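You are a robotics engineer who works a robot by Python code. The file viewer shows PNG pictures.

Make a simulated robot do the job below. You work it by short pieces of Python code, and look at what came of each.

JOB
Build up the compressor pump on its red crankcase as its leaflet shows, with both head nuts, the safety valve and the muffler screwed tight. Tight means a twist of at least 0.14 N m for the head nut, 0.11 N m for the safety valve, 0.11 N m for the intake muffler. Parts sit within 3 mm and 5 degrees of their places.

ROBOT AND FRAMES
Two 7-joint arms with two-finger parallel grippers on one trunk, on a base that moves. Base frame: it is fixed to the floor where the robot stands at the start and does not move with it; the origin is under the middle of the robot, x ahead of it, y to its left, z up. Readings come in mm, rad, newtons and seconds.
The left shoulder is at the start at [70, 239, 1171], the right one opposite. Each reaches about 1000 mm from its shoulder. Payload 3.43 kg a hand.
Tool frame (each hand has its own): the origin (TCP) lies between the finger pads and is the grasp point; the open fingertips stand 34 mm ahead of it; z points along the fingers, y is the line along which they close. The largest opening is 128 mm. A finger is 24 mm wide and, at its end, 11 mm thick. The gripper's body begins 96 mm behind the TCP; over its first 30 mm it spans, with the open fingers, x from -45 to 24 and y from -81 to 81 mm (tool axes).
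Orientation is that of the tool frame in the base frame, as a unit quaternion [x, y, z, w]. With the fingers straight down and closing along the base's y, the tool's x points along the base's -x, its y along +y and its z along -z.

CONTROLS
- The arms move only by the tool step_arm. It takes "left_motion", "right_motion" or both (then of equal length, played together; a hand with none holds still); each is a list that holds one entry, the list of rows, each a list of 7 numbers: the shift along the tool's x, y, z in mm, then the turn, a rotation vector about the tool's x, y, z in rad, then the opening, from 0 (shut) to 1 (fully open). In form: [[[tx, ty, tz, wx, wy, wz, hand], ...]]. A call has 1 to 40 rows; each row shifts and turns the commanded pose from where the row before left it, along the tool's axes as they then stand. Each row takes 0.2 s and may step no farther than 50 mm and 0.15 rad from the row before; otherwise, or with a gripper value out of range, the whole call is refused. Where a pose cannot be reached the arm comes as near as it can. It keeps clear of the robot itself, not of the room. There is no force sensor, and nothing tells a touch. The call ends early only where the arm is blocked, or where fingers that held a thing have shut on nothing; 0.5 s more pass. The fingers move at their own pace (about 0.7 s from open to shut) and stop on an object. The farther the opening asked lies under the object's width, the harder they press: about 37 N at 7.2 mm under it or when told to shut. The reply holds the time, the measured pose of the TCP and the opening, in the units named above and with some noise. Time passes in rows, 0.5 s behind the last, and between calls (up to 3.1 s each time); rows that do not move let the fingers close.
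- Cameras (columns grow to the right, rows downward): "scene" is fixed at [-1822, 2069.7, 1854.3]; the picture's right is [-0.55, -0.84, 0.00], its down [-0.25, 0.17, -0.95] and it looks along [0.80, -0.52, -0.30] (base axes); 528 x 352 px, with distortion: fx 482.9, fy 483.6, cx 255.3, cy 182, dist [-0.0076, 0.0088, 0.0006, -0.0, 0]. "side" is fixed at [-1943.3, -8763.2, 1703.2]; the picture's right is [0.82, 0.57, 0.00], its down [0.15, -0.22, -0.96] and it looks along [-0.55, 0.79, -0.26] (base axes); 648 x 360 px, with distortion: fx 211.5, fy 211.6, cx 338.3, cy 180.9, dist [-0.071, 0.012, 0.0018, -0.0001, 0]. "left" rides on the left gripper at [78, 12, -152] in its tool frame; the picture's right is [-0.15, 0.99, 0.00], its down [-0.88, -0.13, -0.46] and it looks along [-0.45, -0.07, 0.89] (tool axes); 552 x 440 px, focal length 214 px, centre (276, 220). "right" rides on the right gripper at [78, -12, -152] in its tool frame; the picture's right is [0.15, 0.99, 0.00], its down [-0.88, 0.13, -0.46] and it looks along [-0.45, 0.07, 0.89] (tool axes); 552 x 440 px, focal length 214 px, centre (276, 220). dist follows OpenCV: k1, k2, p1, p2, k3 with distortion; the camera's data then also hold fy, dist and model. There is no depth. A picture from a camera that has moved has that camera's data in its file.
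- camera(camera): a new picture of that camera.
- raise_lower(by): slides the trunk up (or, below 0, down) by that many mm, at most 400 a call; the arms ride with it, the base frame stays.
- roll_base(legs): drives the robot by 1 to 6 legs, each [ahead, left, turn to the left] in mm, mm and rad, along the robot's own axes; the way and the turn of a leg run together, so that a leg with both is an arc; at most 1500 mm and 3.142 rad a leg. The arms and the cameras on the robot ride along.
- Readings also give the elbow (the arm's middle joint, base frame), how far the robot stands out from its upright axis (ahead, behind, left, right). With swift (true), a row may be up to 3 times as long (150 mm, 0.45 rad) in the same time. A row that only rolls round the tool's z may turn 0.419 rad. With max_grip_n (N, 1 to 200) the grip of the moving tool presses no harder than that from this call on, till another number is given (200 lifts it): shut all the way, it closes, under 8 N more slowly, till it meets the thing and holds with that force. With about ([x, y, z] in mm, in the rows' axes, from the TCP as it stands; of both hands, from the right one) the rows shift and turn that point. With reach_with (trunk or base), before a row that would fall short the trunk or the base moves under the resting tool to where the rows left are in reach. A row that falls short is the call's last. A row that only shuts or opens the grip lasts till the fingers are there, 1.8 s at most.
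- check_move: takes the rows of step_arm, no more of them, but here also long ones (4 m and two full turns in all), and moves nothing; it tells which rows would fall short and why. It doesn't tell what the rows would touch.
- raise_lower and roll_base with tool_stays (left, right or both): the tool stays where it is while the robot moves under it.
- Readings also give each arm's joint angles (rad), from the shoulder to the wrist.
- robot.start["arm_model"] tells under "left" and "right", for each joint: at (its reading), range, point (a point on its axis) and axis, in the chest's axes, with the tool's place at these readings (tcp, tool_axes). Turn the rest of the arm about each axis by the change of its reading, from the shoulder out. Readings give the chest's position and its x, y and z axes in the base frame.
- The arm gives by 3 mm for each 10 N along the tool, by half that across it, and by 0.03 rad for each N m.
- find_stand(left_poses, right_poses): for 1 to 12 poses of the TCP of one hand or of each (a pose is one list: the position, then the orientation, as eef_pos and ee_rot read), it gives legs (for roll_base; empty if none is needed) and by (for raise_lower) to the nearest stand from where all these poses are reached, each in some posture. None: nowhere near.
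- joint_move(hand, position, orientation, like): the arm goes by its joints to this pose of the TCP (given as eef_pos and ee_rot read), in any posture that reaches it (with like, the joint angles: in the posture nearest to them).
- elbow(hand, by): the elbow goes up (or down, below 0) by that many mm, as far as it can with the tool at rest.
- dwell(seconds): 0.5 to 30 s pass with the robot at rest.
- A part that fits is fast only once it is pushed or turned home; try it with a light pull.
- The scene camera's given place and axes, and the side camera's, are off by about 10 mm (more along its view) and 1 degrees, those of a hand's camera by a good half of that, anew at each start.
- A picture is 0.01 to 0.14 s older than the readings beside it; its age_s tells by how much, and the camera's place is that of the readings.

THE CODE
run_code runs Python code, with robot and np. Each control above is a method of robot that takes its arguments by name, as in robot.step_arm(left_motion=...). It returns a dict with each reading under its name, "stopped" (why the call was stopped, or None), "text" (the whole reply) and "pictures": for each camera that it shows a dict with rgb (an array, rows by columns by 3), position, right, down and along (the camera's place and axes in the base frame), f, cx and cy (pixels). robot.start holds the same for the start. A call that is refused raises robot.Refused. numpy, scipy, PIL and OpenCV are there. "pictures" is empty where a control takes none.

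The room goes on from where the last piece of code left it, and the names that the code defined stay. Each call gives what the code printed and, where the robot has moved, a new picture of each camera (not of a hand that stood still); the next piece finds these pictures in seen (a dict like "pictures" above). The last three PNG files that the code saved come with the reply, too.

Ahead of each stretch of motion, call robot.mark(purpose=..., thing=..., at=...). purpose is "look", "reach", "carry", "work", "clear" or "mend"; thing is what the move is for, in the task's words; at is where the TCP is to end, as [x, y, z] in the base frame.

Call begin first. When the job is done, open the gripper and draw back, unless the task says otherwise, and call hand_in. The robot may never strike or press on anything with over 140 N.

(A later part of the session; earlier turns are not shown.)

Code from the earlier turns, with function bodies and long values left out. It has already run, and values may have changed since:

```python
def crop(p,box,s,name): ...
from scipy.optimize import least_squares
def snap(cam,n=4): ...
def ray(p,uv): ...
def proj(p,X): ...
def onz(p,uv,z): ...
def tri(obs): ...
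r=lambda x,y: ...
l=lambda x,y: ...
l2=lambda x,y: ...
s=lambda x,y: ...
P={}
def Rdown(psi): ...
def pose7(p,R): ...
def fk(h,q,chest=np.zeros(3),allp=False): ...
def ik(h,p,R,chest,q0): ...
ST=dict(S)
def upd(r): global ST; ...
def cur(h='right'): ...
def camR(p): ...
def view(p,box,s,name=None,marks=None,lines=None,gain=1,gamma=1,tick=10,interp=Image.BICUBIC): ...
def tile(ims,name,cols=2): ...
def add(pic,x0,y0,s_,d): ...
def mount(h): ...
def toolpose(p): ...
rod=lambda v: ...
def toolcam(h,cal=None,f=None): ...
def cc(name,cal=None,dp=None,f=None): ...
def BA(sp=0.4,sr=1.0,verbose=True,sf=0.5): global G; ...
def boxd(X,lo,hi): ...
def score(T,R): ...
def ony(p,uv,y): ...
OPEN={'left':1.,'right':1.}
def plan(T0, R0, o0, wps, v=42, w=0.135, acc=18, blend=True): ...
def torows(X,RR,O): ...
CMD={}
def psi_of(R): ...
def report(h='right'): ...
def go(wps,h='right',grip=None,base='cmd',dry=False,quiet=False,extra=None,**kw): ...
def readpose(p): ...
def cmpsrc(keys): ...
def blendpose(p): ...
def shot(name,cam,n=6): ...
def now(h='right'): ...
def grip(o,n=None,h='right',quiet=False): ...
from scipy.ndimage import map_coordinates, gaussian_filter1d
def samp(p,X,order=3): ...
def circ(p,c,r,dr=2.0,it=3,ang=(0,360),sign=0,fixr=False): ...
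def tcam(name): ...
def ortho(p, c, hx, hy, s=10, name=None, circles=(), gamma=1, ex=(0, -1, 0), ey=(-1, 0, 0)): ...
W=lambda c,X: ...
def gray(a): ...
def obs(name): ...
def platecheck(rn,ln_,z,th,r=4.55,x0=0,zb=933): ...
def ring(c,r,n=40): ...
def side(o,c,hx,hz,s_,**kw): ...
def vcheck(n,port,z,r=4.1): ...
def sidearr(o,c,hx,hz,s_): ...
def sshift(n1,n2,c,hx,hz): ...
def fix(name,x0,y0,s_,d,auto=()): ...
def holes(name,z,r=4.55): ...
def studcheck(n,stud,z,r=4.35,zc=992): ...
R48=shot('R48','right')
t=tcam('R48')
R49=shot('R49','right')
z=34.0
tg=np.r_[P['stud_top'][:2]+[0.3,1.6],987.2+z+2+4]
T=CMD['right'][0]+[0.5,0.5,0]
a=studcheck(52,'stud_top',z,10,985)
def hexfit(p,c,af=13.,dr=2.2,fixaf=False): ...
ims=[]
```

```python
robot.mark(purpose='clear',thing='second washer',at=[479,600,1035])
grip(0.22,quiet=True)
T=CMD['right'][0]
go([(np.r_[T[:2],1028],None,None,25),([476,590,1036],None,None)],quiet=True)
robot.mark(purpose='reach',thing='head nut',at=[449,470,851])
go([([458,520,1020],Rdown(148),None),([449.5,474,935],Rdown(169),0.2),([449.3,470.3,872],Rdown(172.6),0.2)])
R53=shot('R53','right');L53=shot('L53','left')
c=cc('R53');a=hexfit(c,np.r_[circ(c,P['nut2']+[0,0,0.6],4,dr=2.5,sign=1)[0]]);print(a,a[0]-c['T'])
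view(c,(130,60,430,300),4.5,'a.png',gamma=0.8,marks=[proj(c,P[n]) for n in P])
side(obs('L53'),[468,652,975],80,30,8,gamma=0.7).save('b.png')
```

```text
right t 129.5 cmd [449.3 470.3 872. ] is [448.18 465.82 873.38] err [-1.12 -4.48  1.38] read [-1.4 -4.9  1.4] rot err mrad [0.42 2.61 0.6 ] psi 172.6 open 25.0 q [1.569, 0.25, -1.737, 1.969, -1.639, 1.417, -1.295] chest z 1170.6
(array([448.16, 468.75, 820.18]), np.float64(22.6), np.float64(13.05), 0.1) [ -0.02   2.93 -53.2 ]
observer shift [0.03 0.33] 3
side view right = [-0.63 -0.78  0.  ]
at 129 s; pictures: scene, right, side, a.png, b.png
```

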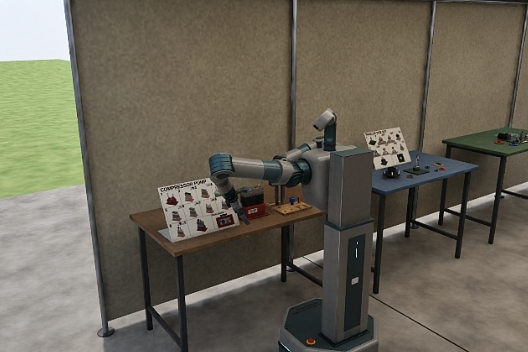

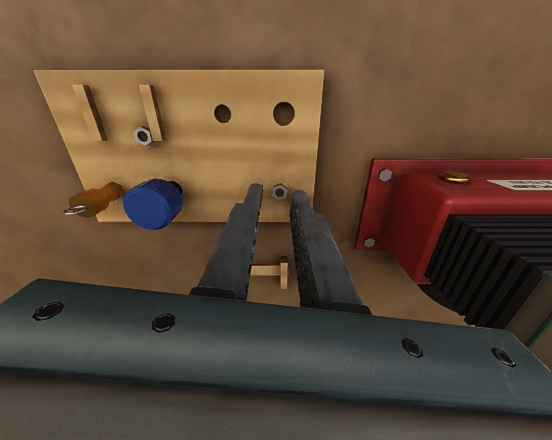

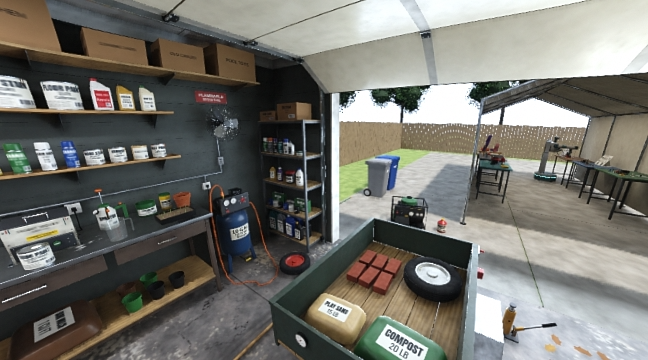

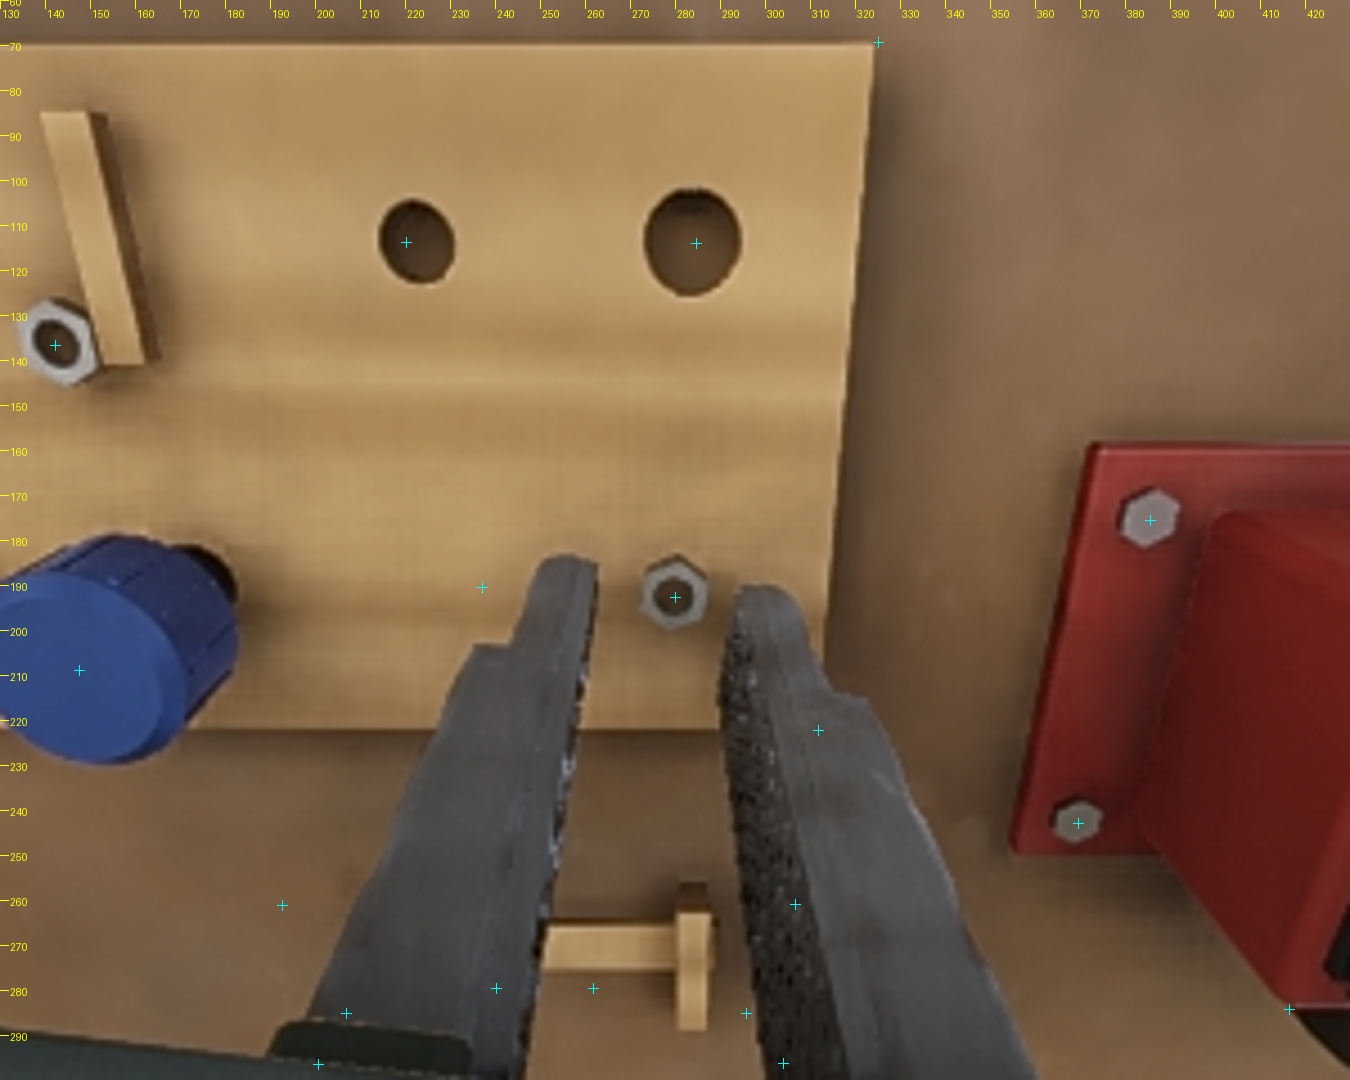

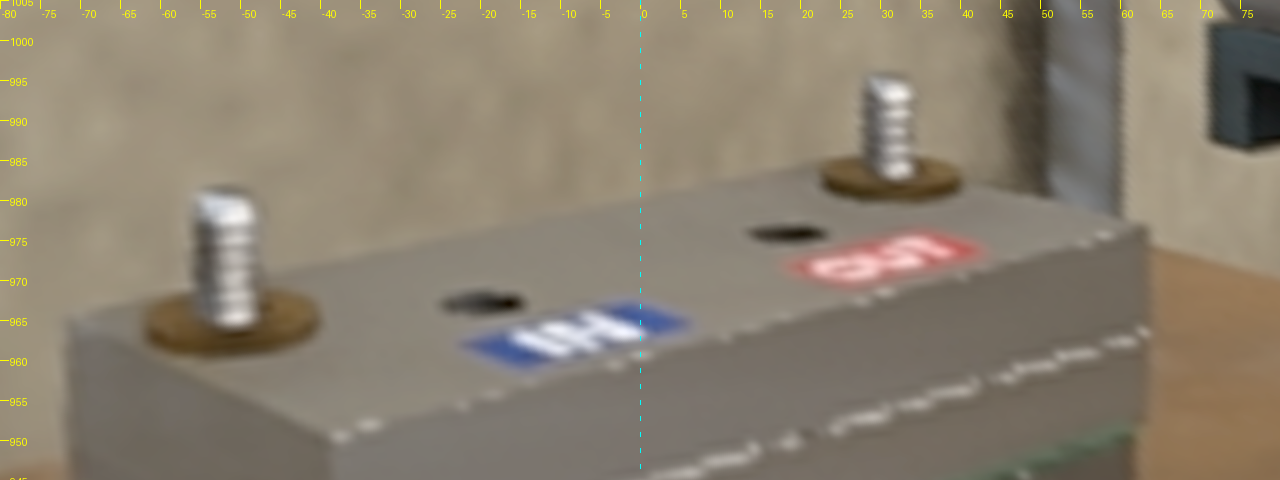

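```python
robot.mark(purpose='reach',thing='head nut',at=[449,472.8,850.2])
go([([449,472.8,859],None,0.19,10),([449,472.8,850.2],None,None,5)])
R54=shot('R54','right');t=tcam('R54');z=cc('R54')['T'][2]-820.3;a=hexfit(t,circ(t,[0,0,z],4,dr=3,sign=1)[0]);print(a)
assert a[3]<0.3 and np.abs(a[0][:2]).max()<2.5
grip(0.0,37)
R55=shot('R55','right');t=tcam('R55');a=hexfit(t,circ(t,[0,0,z],4,dr=3,sign=1)[0]);print(a,circ(t,a[0],4,dr=1.5,sign=1))
tile([view(R54,(245,170,310,235),10,gamma=0.8),view(R55,(245,170,310,235),10,gamma=0.8)],'c.png')
for ps in(240,250,-60,-75): print(ps,ik('right',np.array([475,706,1020.]),Rdown(ps),np.array(ST['chest position']),np.array([1.784,-0.311,-1.567,1.234,-1.36,1.578,-1.084+np.radians(150-ps)])))
```

```text
right t 131.0 cmd [449.  472.8 850.2] is [447.59 471.27 851.76] err [-1.41 -1.53  1.56] read [-1.7 -1.5  1.8] rot err mrad [-0.26  1.11  0.51] psi 172.6 open 25.0 q [1.534, 0.236, -1.759, 1.95, -1.679, 1.4, -1.293] chest z 1170.5
(array([-0.72, -1.2 , 31.46]), np.float64(29.1), np.float64(13.14), 0.09)
right t 131.5 cmd [449.  472.8 850.2] is [447.91 471.35 851.92] err [-1.09 -1.45  1.72] read [-1.3 -1.4  1.8] rot err mrad [-1.61  1.51  0.6 ] psi 172.6 open 12.2 q [1.534, 0.236, -1.759, 1.948, -1.677, 1.4, -1.295] chest z 1170.5
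(array([-1.05,  0.34, 31.46]), np.float64(30.1), np.float64(12.97), 0.24) (array([-0.97,  0.18, 31.46]), 4.15, 0.1)
240 (array([ 1.8 , -0.31, -1.62,  1.22, -1.32,  1.53, -2.66]), np.float64(0.03419860739169847))
250 (array([ 1.79, -0.31, -1.6 ,  1.22, -1.34,  1.55, -2.83]), np.float64(0.039258054137315486))
-60 (array([ 1.87, -0.32, -1.71,  1.22, -1.22,  1.45,  2.55]), np.float64(0.024885813126947917))
-75 (array([ 1.91, -0.33, -1.77,  1.22, -1.15,  1.41,  2.79]), np.float64(0.02619110166615202))
at 132 s; pictures: scene, right, side, c.png
```

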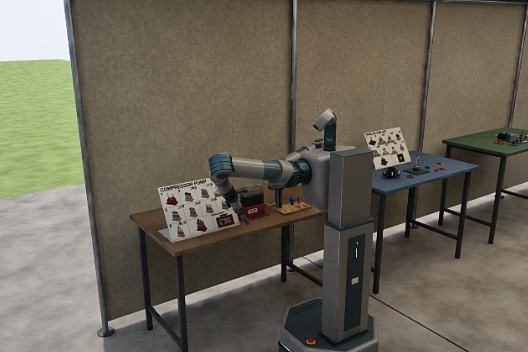

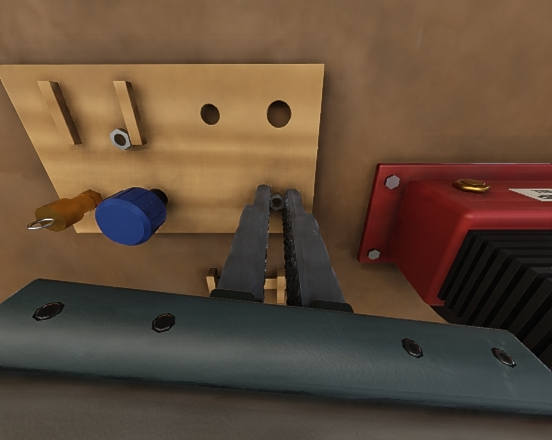

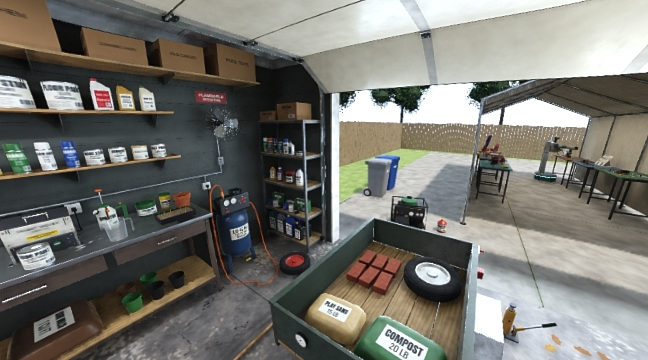

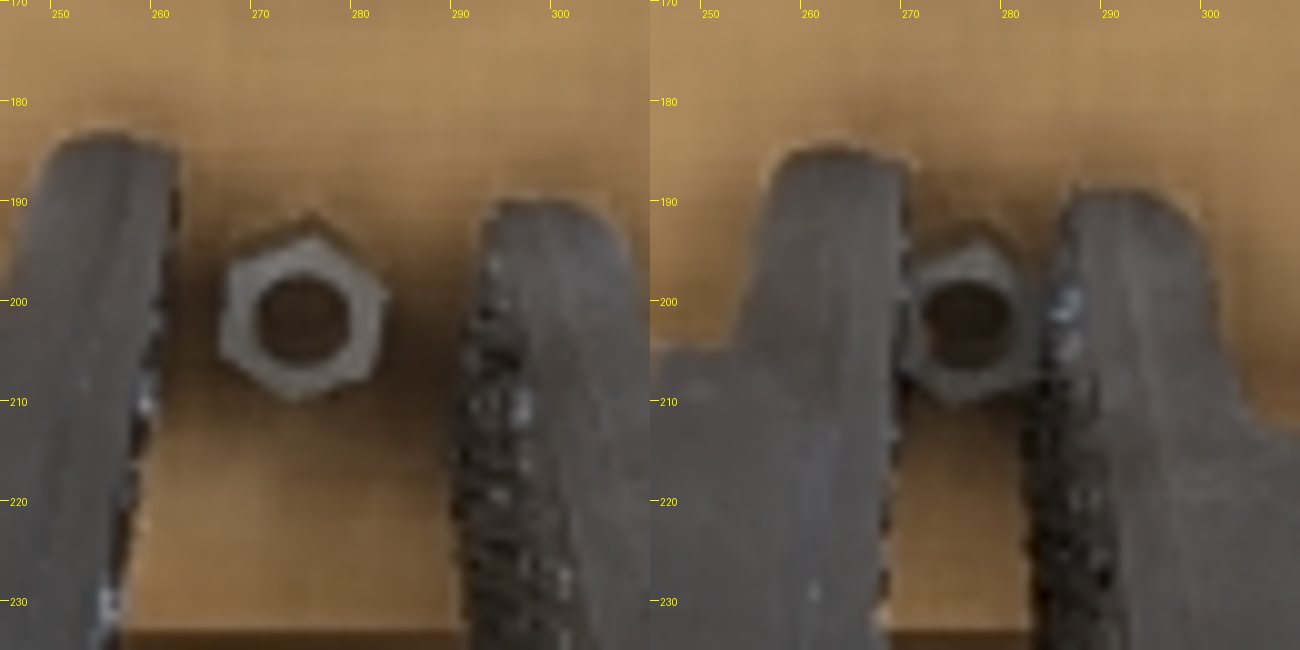

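```python
zn=31.5
tg=np.r_[P['stud2_top'][:2]+Rdown(240)[:2,0]*1.0+[0.5,1.2],1028.5]
robot.mark(purpose='carry',thing='head nut',at=[float(tg[0]),float(tg[1]),1022])
T=CMD['right'][0]
go([(T+[0,0,30],None,None,22),([450,485,975],Rdown(185),None),([460,560,1052],Rdown(205),None),(tg+[-2,-9,17],Rdown(238),None),(tg,Rdown(240),None,12)])
R56=shot('R56','right');L56=shot('L56','left');a=studcheck(56,'stud2_top',zn,4.1)
view(R56,(100,60,430,300),4,'b.png',gamma=0.8,marks=[proj(cc('R56'),P[n]) for n in P])
```

```text
right t 135.0 cmd [ 475.08  706.82 1028.5 ] is [ 474.04  706.11 1029.62] err [-1.04 -0.71  1.12] read [-0.98 -1.02  1.  ] rot err mrad [ 2.77  1.82 -0.27] psi -120.0 open 12.2 q [1.74, -0.309, -1.499, 1.239, -1.426, 1.635, -2.637] chest z 1169.5
(array([-1.05,  0.1 , 31.5 ]), 4.16, 0.08) [474.42 707.15 998.13] [475.08 706.48 987.23] stud in tool [-0.78 -0.84 42.4 ]
observer shift [-0.09  0.24] 3
side view right = [-0.5  -0.87  0.  ]
at 135 s; pictures: scene, right, side, a.png, b.png
```

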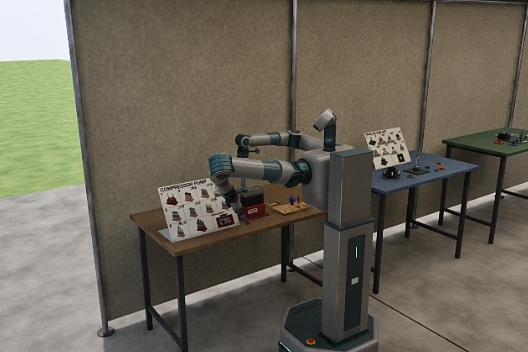

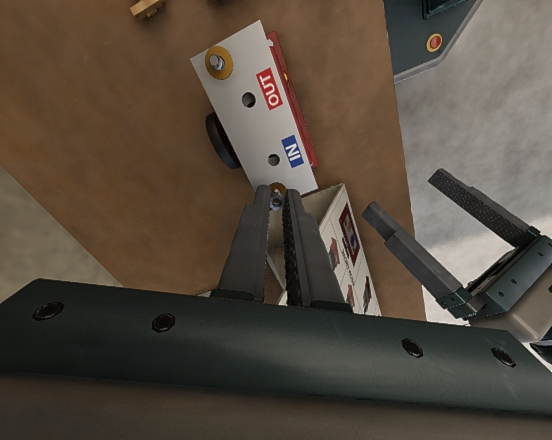

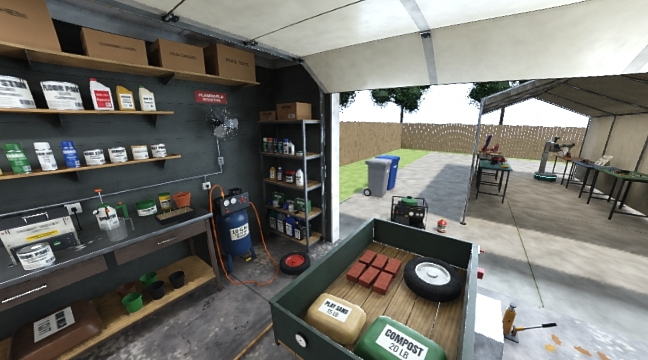

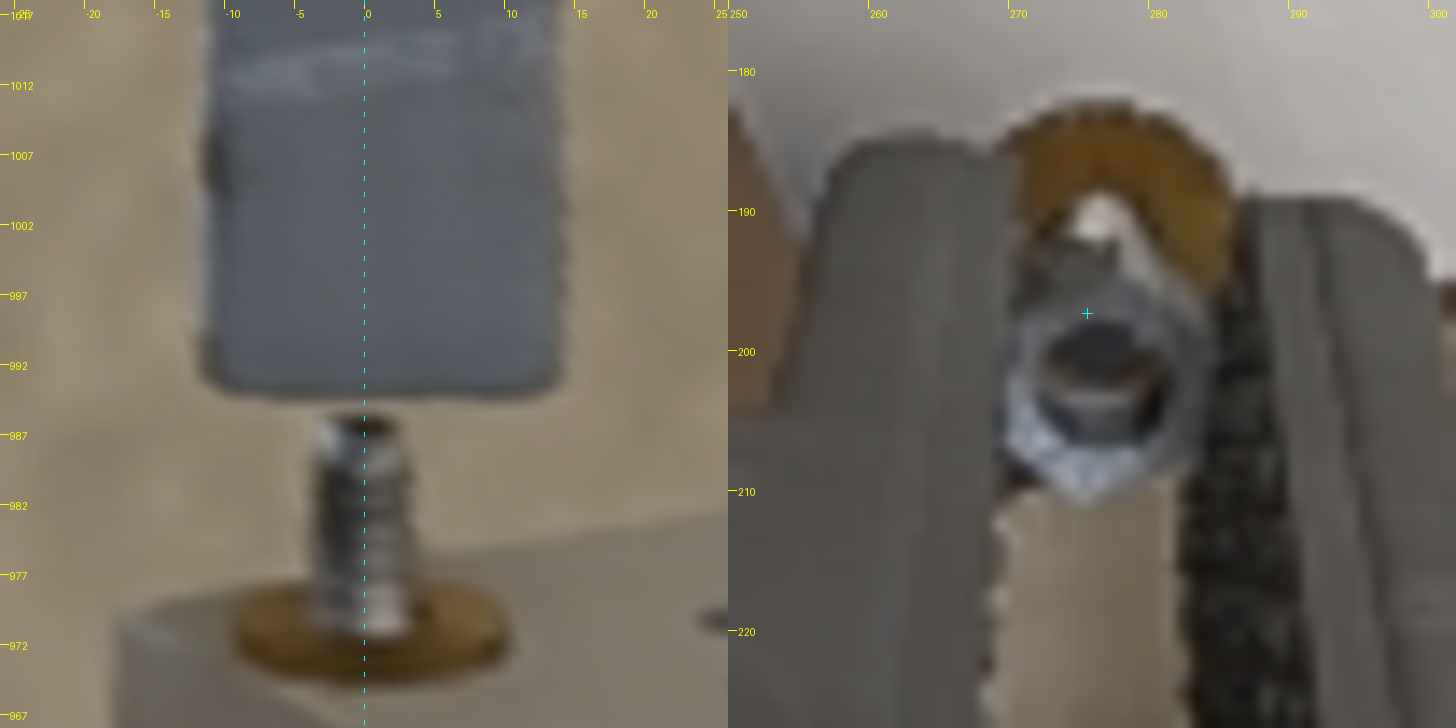

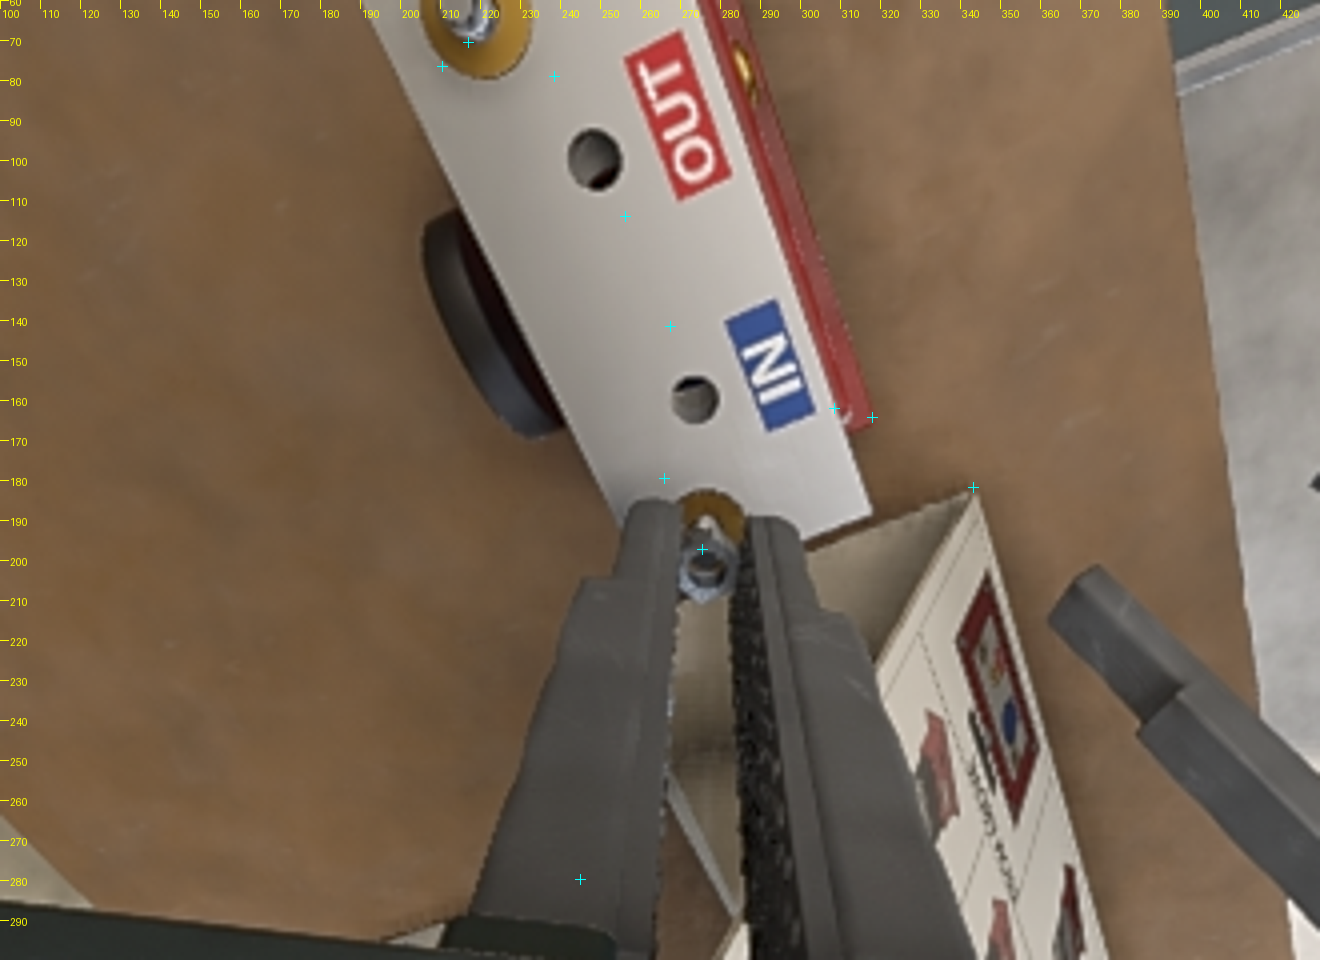

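```python
T=CMD['right'][0]+[0.25,0.43,0]
go([(np.r_[T[:2],1019.5],None,None,2.5)])
R57=shot('R57','right');L57=shot('L57','left');a=studcheck(57,'stud2_top',zn,4.1)
```

```text
right t 136.1 cmd [ 475.33  707.25 1019.5 ] is [ 474.38  707.43 1019.96] err [-0.94  0.18  0.46] read [-0.93 -0.05 -0.2 ] rot err mrad [ 3.65 -0.25 -0.47] psi -120.0 open 12.2 q [1.728, -0.307, -1.51, 1.248, -1.436, 1.625, -2.632] chest z 1169.5
(array([-1.02,  0.05, 31.5 ]), 4.15, 0.08) [474.86 708.45 988.46] [475.08 706.48 987.23] stud in tool [ 0.58 -1.13 32.73]
observer shift [-0.02  0.05] 3
side view right = [-0.5  -0.87  0.  ]
at 136 s; pictures: scene, right, side, a.png
```

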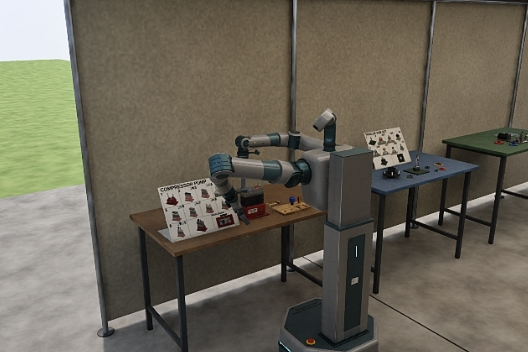

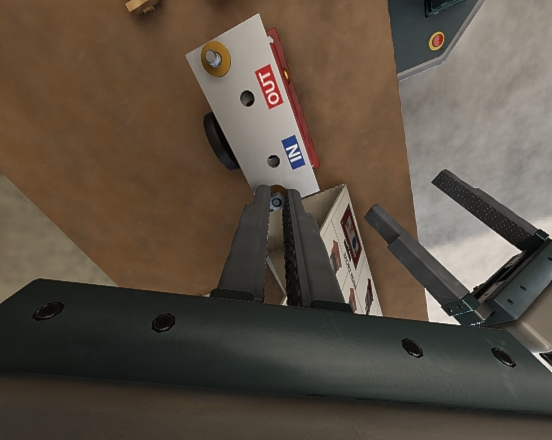

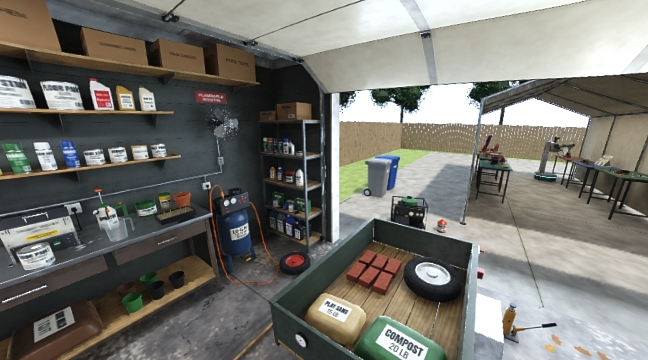

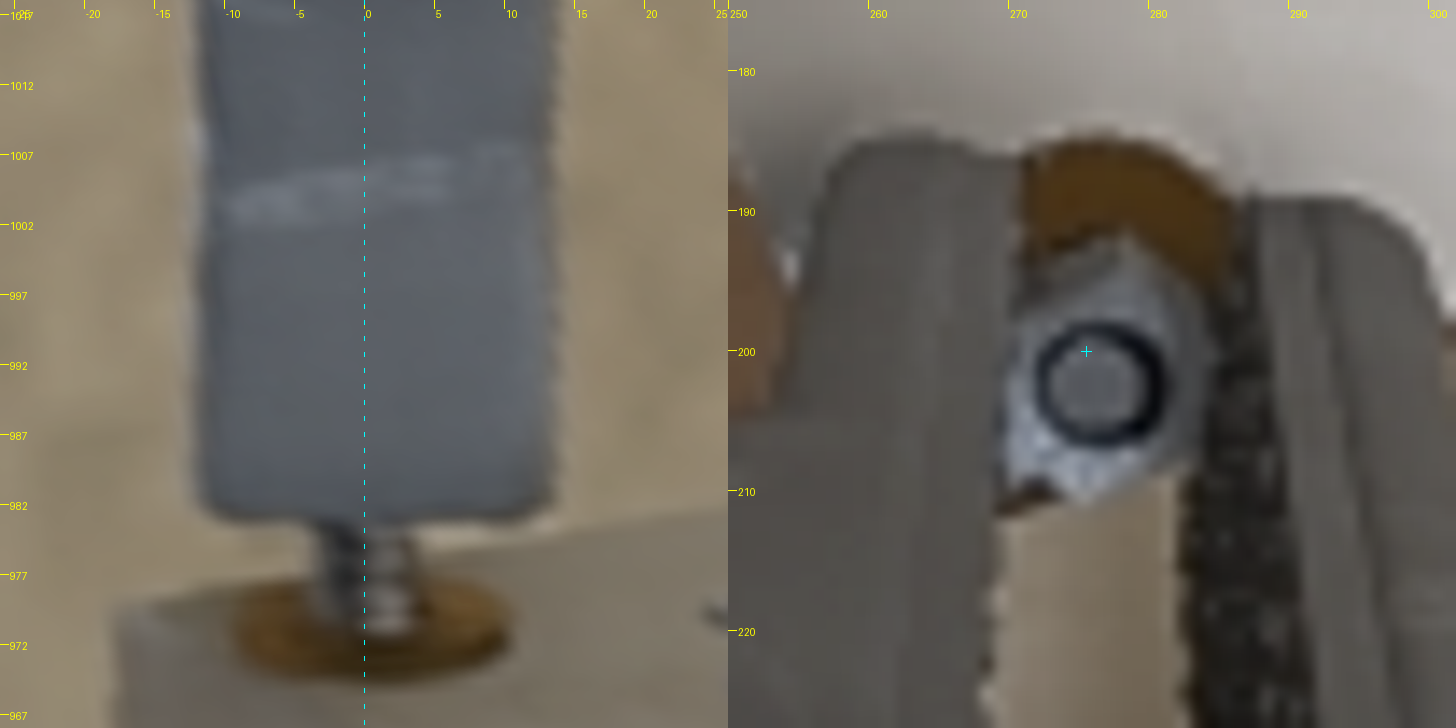

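```python
T=CMD['right'][0]+[0.15,-0.1,0]
go([(np.r_[T[:2],1012.5],None,None,2.5)])
R58=shot('R58','right');L58=shot('L58','left');a=studcheck(58,'stud2_top',zn,4.1)
```

```text
right t 137.0 cmd [ 475.48  707.15 1012.5 ] is [ 474.37  706.53 1016.95] err [-1.11 -0.61  4.45] read [-1.58 -0.65  4.7 ] rot err mrad [ 6.01 -3.15 -0.01] psi -120.0 open 12.2 q [1.721, -0.307, -1.513, 1.251, -1.443, 1.618, -2.632] chest z 1169.7
(array([-2.01, -0.4 , 31.5 ]), 3.38, 0.14) [475.82 708.26 985.46] [475.08 706.48 987.23] stud in tool [-0.11 -0.65 29.73]
observer shift [-0.07  0.24] 3
side view right = [-0.5  -0.87  0.  ]
at 137 s; pictures: scene, right, side, a.png
```

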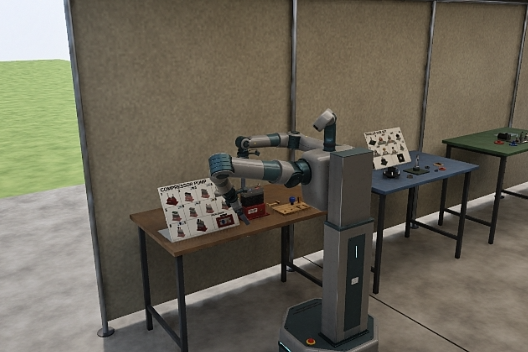

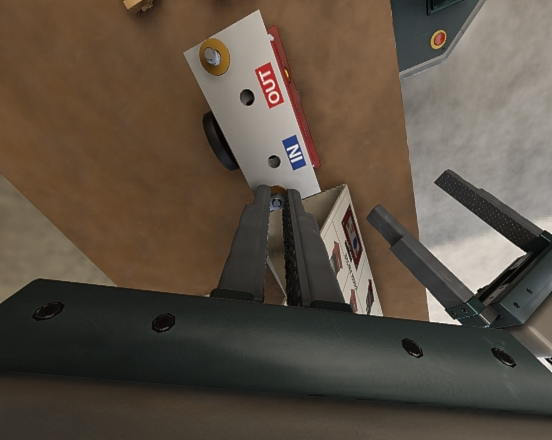

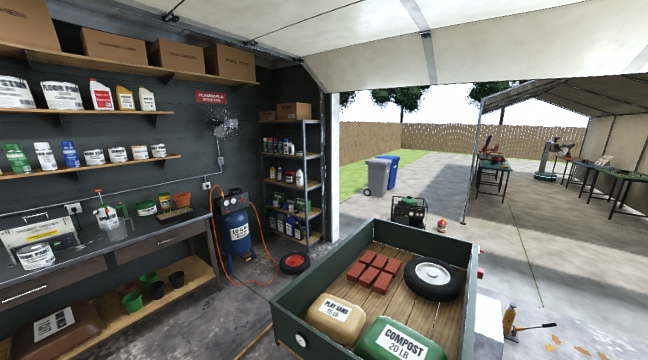

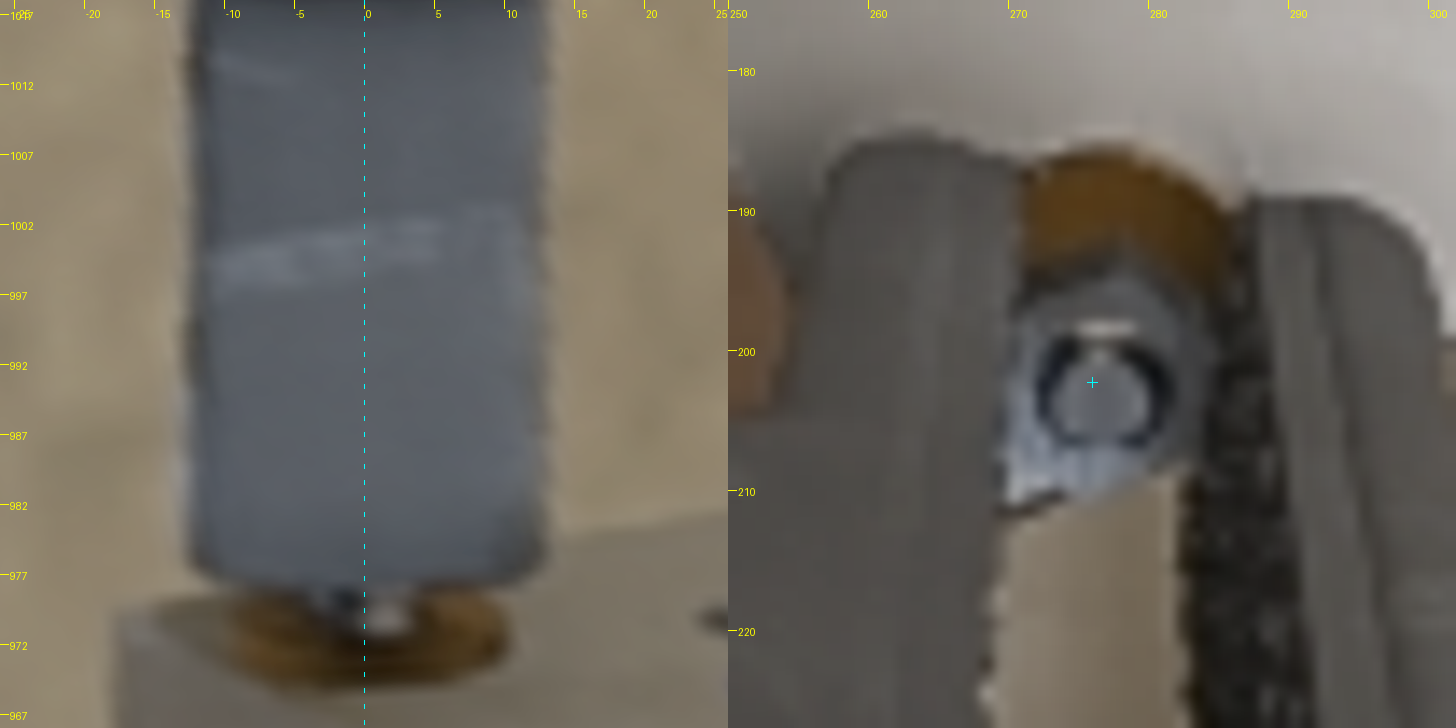

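```python
def rollrows(deg,o,w=0.40):
    A=np.radians(deg);n=int(np.ceil(abs(A)/w+0.8));wt=np.ones(n)
    if n>2: wt[0]=wt[-1]=0.6
    return [[0,0,0,0,0,float(a),float(o)] for a in A*wt/wt.sum()]
def send(rows,about=None,n=None,quiet=False):
    a={'right_motion':[rows]}
    if about is not None: a['about']=list(map(float,about))
    if n: a['max_grip_n']=n
    r=upd(robot.step_arm(**a));T,R=CMD['right'];ab=np.zeros(3) if about is None else np.array(about,float)
    for w in rows:
        p=T+R@(ab+w[:3]);R=R@rod(w[3:6]);T=p-R@ab
    CMD['right']=(T,R);OPEN['right']=rows[-1][6]
    if not quiet: report()
    if r['stopped']: print(r['text']);CMD['right']=now()
    return r
robot.mark(purpose='work',thing='head nut',at=[475,706.5,1012])
send(rollrows(300,0,0.33),about=[-1.1,0,0])
R59=shot('R59','right');L59=shot('L59','left');a=studcheck(59,'stud2_top',zn,4.1,985)
```

```text
right t 141.1 cmd [ 476.58  707.15 1012.5 ] is [ 474.84  706.65 1015.44] err [-1.74 -0.5   2.94] read [-2.18 -1.05  2.7 ] rot err mrad [2.71 0.71 3.36] psi -59.8 open 12.2 q [2.016, -0.347, -1.901, 1.244, -0.998, 1.281, 2.475] chest z 1171.1
(array([-2.8 ,  0.29, 31.5 ]), 3.09, 0.15) [473.16 709.   983.94] [475.08 706.48 987.23] stud in tool [ 0.34 -0.1  28.21]
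observer shift [-0.14  0.26] 3
side view right = [-0.5  -0.87  0.  ]
at 141 s; pictures: scene, right, side, a.png
```

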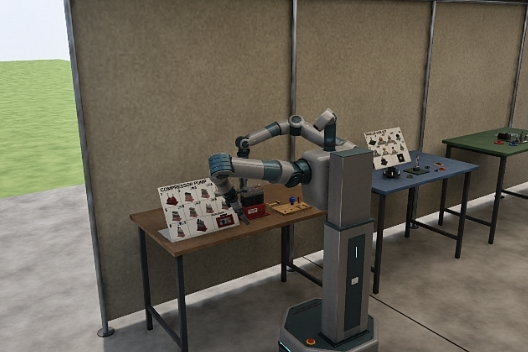

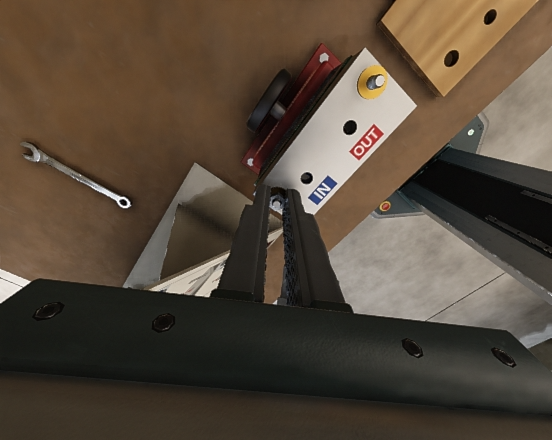

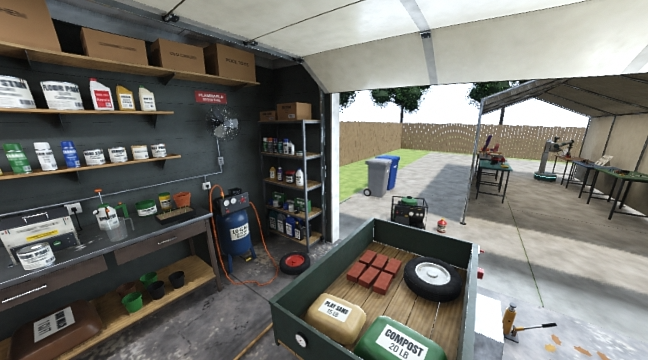

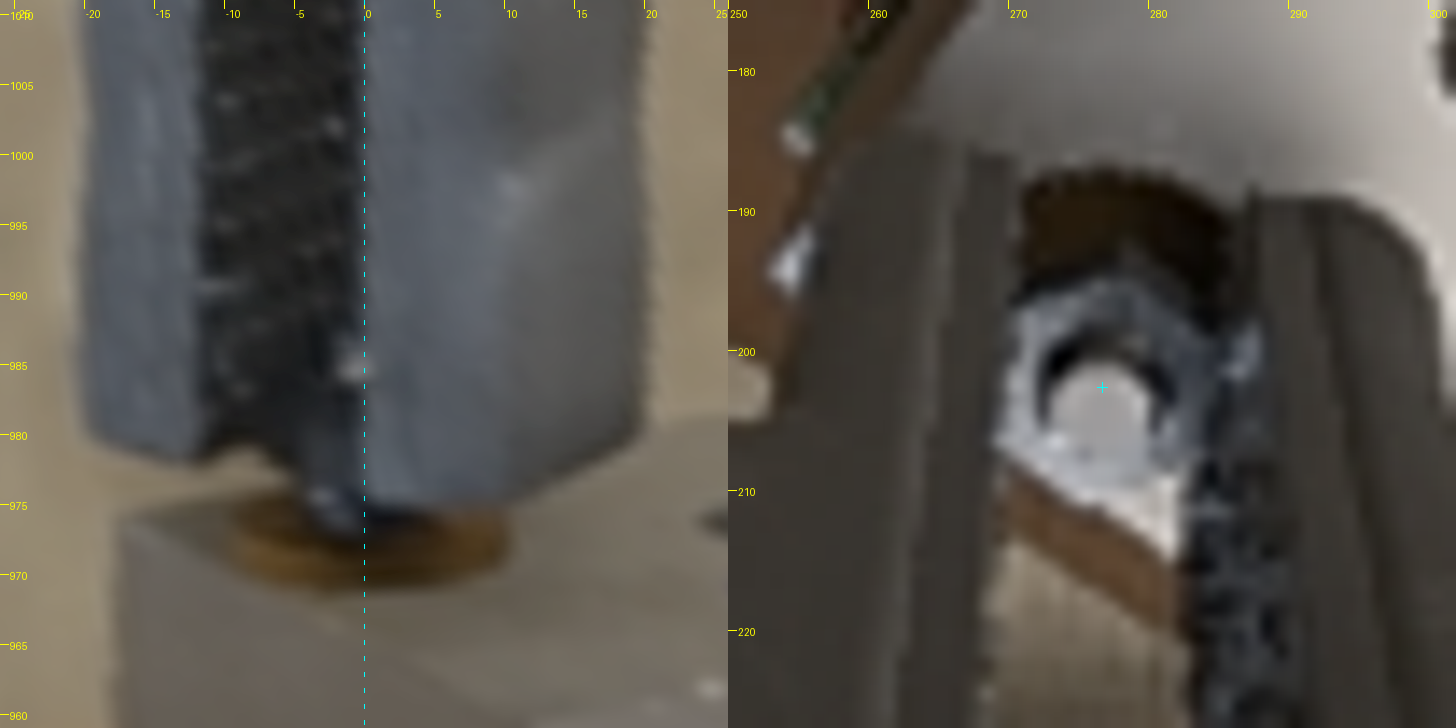

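```python
send([[-1.1,0,0,0,0,0,0.18],[0,0,0,0,0,0,0.18]]+rollrows(-300,0.18))
def nutcheck(n,stud,name='a.png'):
    shot('R%d'%n,'right');shot('L%d'%n,'left');t=tcam('R%d'%n);c=cc('R%d'%n)
    zs=c['T'][2]-987.2;a=circ(t,[0,0,zs],3.0,dr=2.2);print('stud in tool',a)
    tile([side(obs('L%d'%n),np.r_[P[stud][:2],985],24,24,14,gamma=0.8),ortho(t,[0,0,zs+5],20,20,16.8,gamma=0.7,ex=(0,1,0),ey=(-1,0,0))],name)
nutcheck(60,'stud2_top')
```

```text
right t 144.9 cmd [ 476.03  708.1  1012.5 ] is [ 475.42  705.91 1013.12] err [-0.6  -2.19  0.62] read [-0.83 -2.2   0.5 ] rot err mrad [-1.22 -2.04  2.2 ] psi -119.9 open 23.2 q [1.714, -0.311, -1.517, 1.246, -1.449, 1.621, -2.634] chest z 1171.1
stud in tool (array([-0.43, -0.09, 25.92]), 3.49, 0.24)
observer shift [0.03 0.27] 3
side view right = [-0.5  -0.87  0.  ]
at 145 s; pictures: scene, right, side, a.png
```

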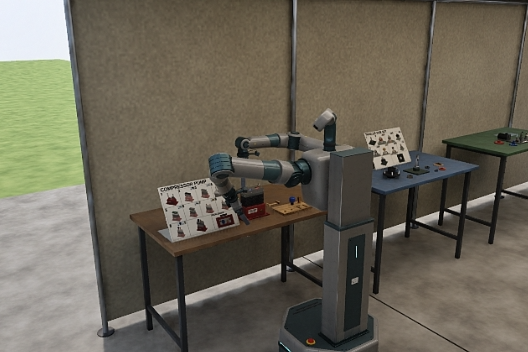

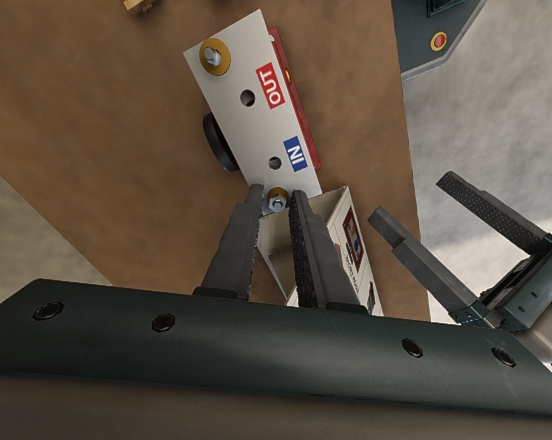

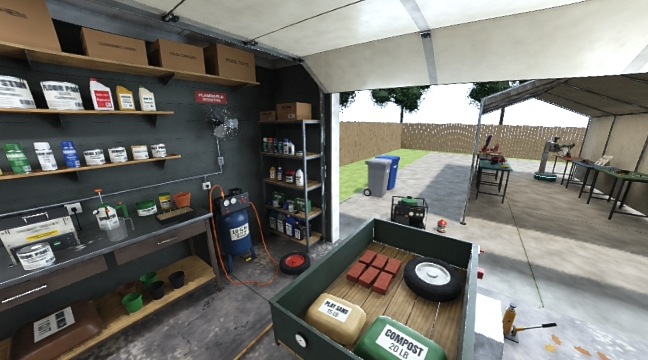

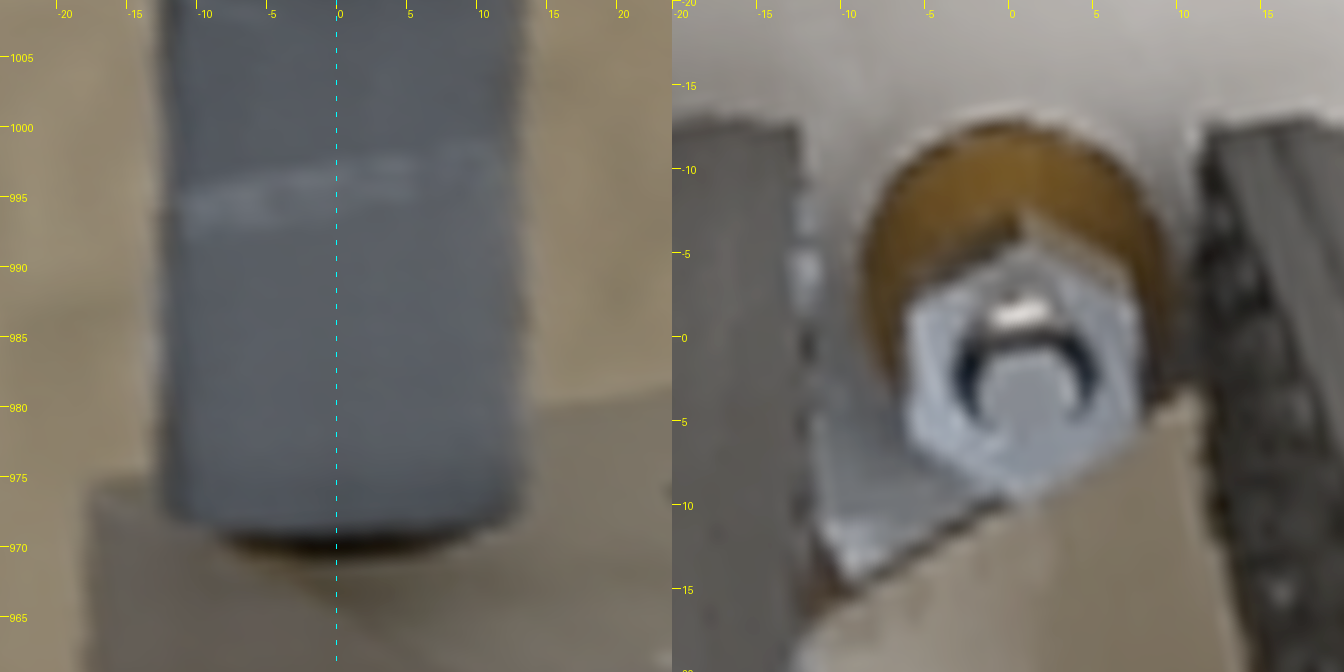

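```python
send([[-0.6,0.7,0,0,0,0,0.14],[0,0,0,0,0,0,0]]+rollrows(300,0))
nutcheck(61,'stud2_top')
```

```text
right t 149.6 cmd [ 475.72  708.97 1012.5 ] is [ 475.05  706.68 1012.34] err [-0.67 -2.29 -0.16] read [-0.62 -2.77 -0.2 ] rot err mrad [ 1.96 -1.57  3.01] psi -59.8 open 12.1 q [2.012, -0.349, -1.901, 1.248, -1.004, 1.279, 2.478] chest z 1171.0
stud in tool (array([-1.17, -0.03, 25.14]), 2.89, 0.11)
observer shift [-0.06  0.1 ] 3
side view right = [-0.5  -0.87  0.  ]
at 150 s; pictures: scene, right, side, a.png
```

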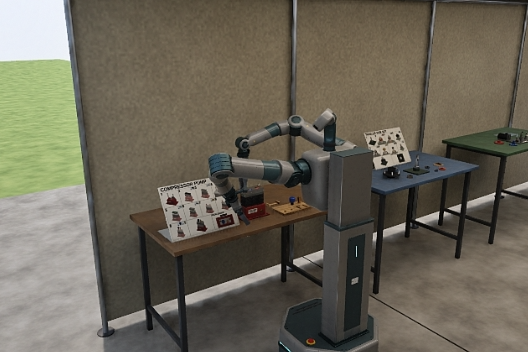

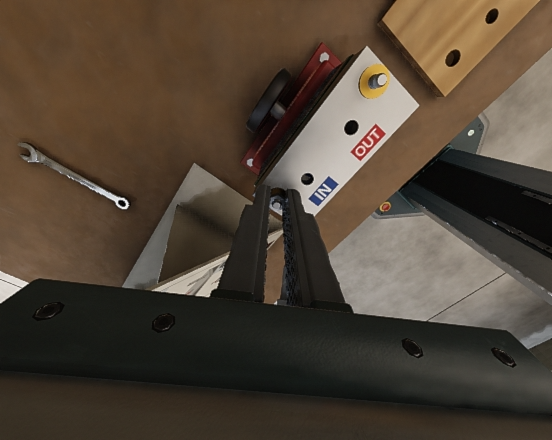

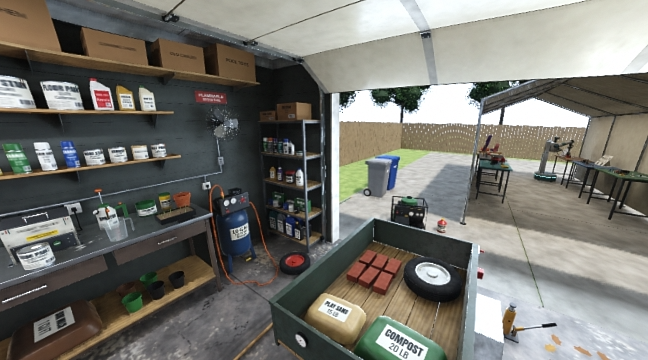

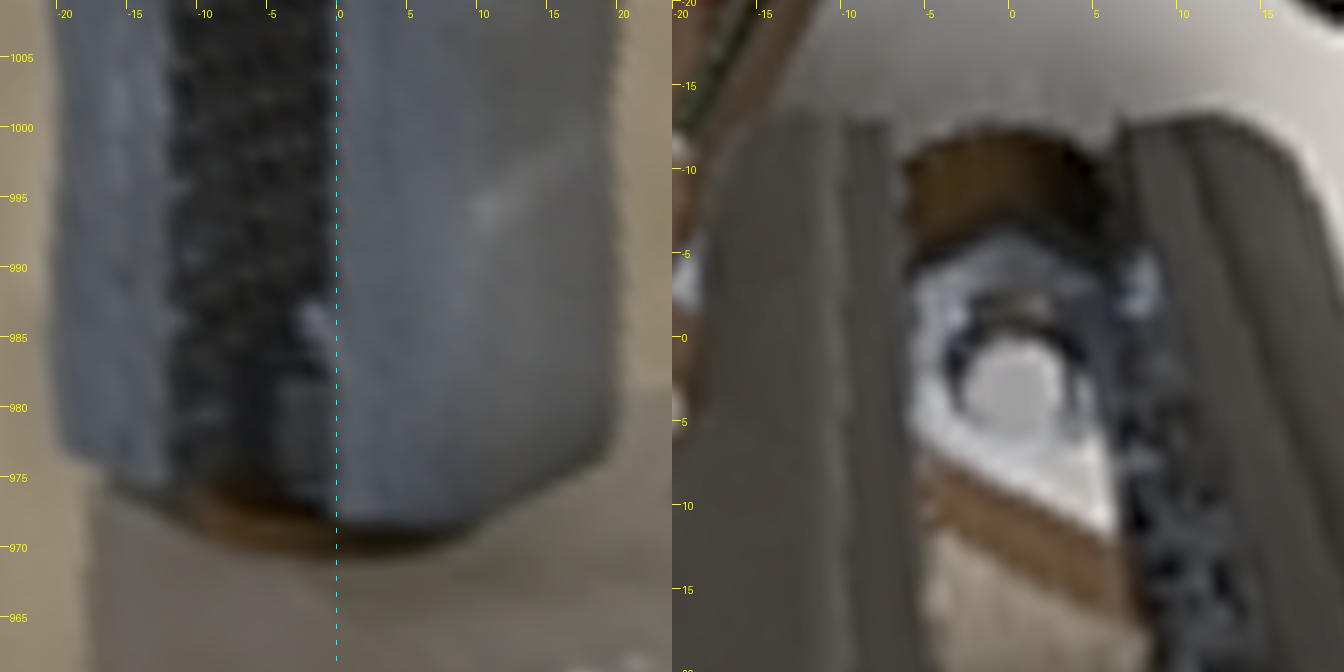

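```python
send([[0,0,0,0,0,0,0.18],[0,0,0,0,0,0,0.18]]+rollrows(-300,0.18))
nutcheck(62,'stud2_top','b.png')
send([[0,0,0,0,0,0,0]]+rollrows(300,0))
nutcheck(63,'stud2_top')
print(sshift('L59','L61',[465,700,997],6,8),sshift('L61','L63',[465,700,994],6,8))
```

```text
right t 154.5 cmd [ 475.72  708.97 1012.5 ] is [ 474.69  707.33 1012.41] err [-1.03 -1.64 -0.09] read [-1.22 -2.17 -0.3 ] rot err mrad [-5.47  0.96  3.9 ] psi -119.8 open 23.1 q [1.714, -0.316, -1.515, 1.239, -1.449, 1.627, -2.637] chest z 1171.0
stud in tool (array([ 0.27, -1.12, 25.21]), 3.69, 0.18)
observer shift [-0.06  0.2 ] 3
side view right = [-0.5  -0.87  0.  ]
right t 158.4 cmd [ 475.72  708.97 1012.5 ] is [ 475.57  707.55 1011.76] err [-0.15 -1.41 -0.74] read [-0.12 -1.67 -0.7 ] rot err mrad [-2.84 -0.62  2.72] psi -59.8 open 12.1 q [1.99, -0.346, -1.874, 1.243, -1.038, 1.307, 2.492] chest z 1171.2
stud in tool (array([-1.96, -0.64, 24.56]), 3.66, 0.26)
observer shift [-0.11  0.04] 3
side view right = [-0.5  -0.87  0.  ]
(0.4, -2.9, 0.93) (0.0, 0.1, 0.96)
at 158 s; pictures: scene, side, b.png, a.png
```

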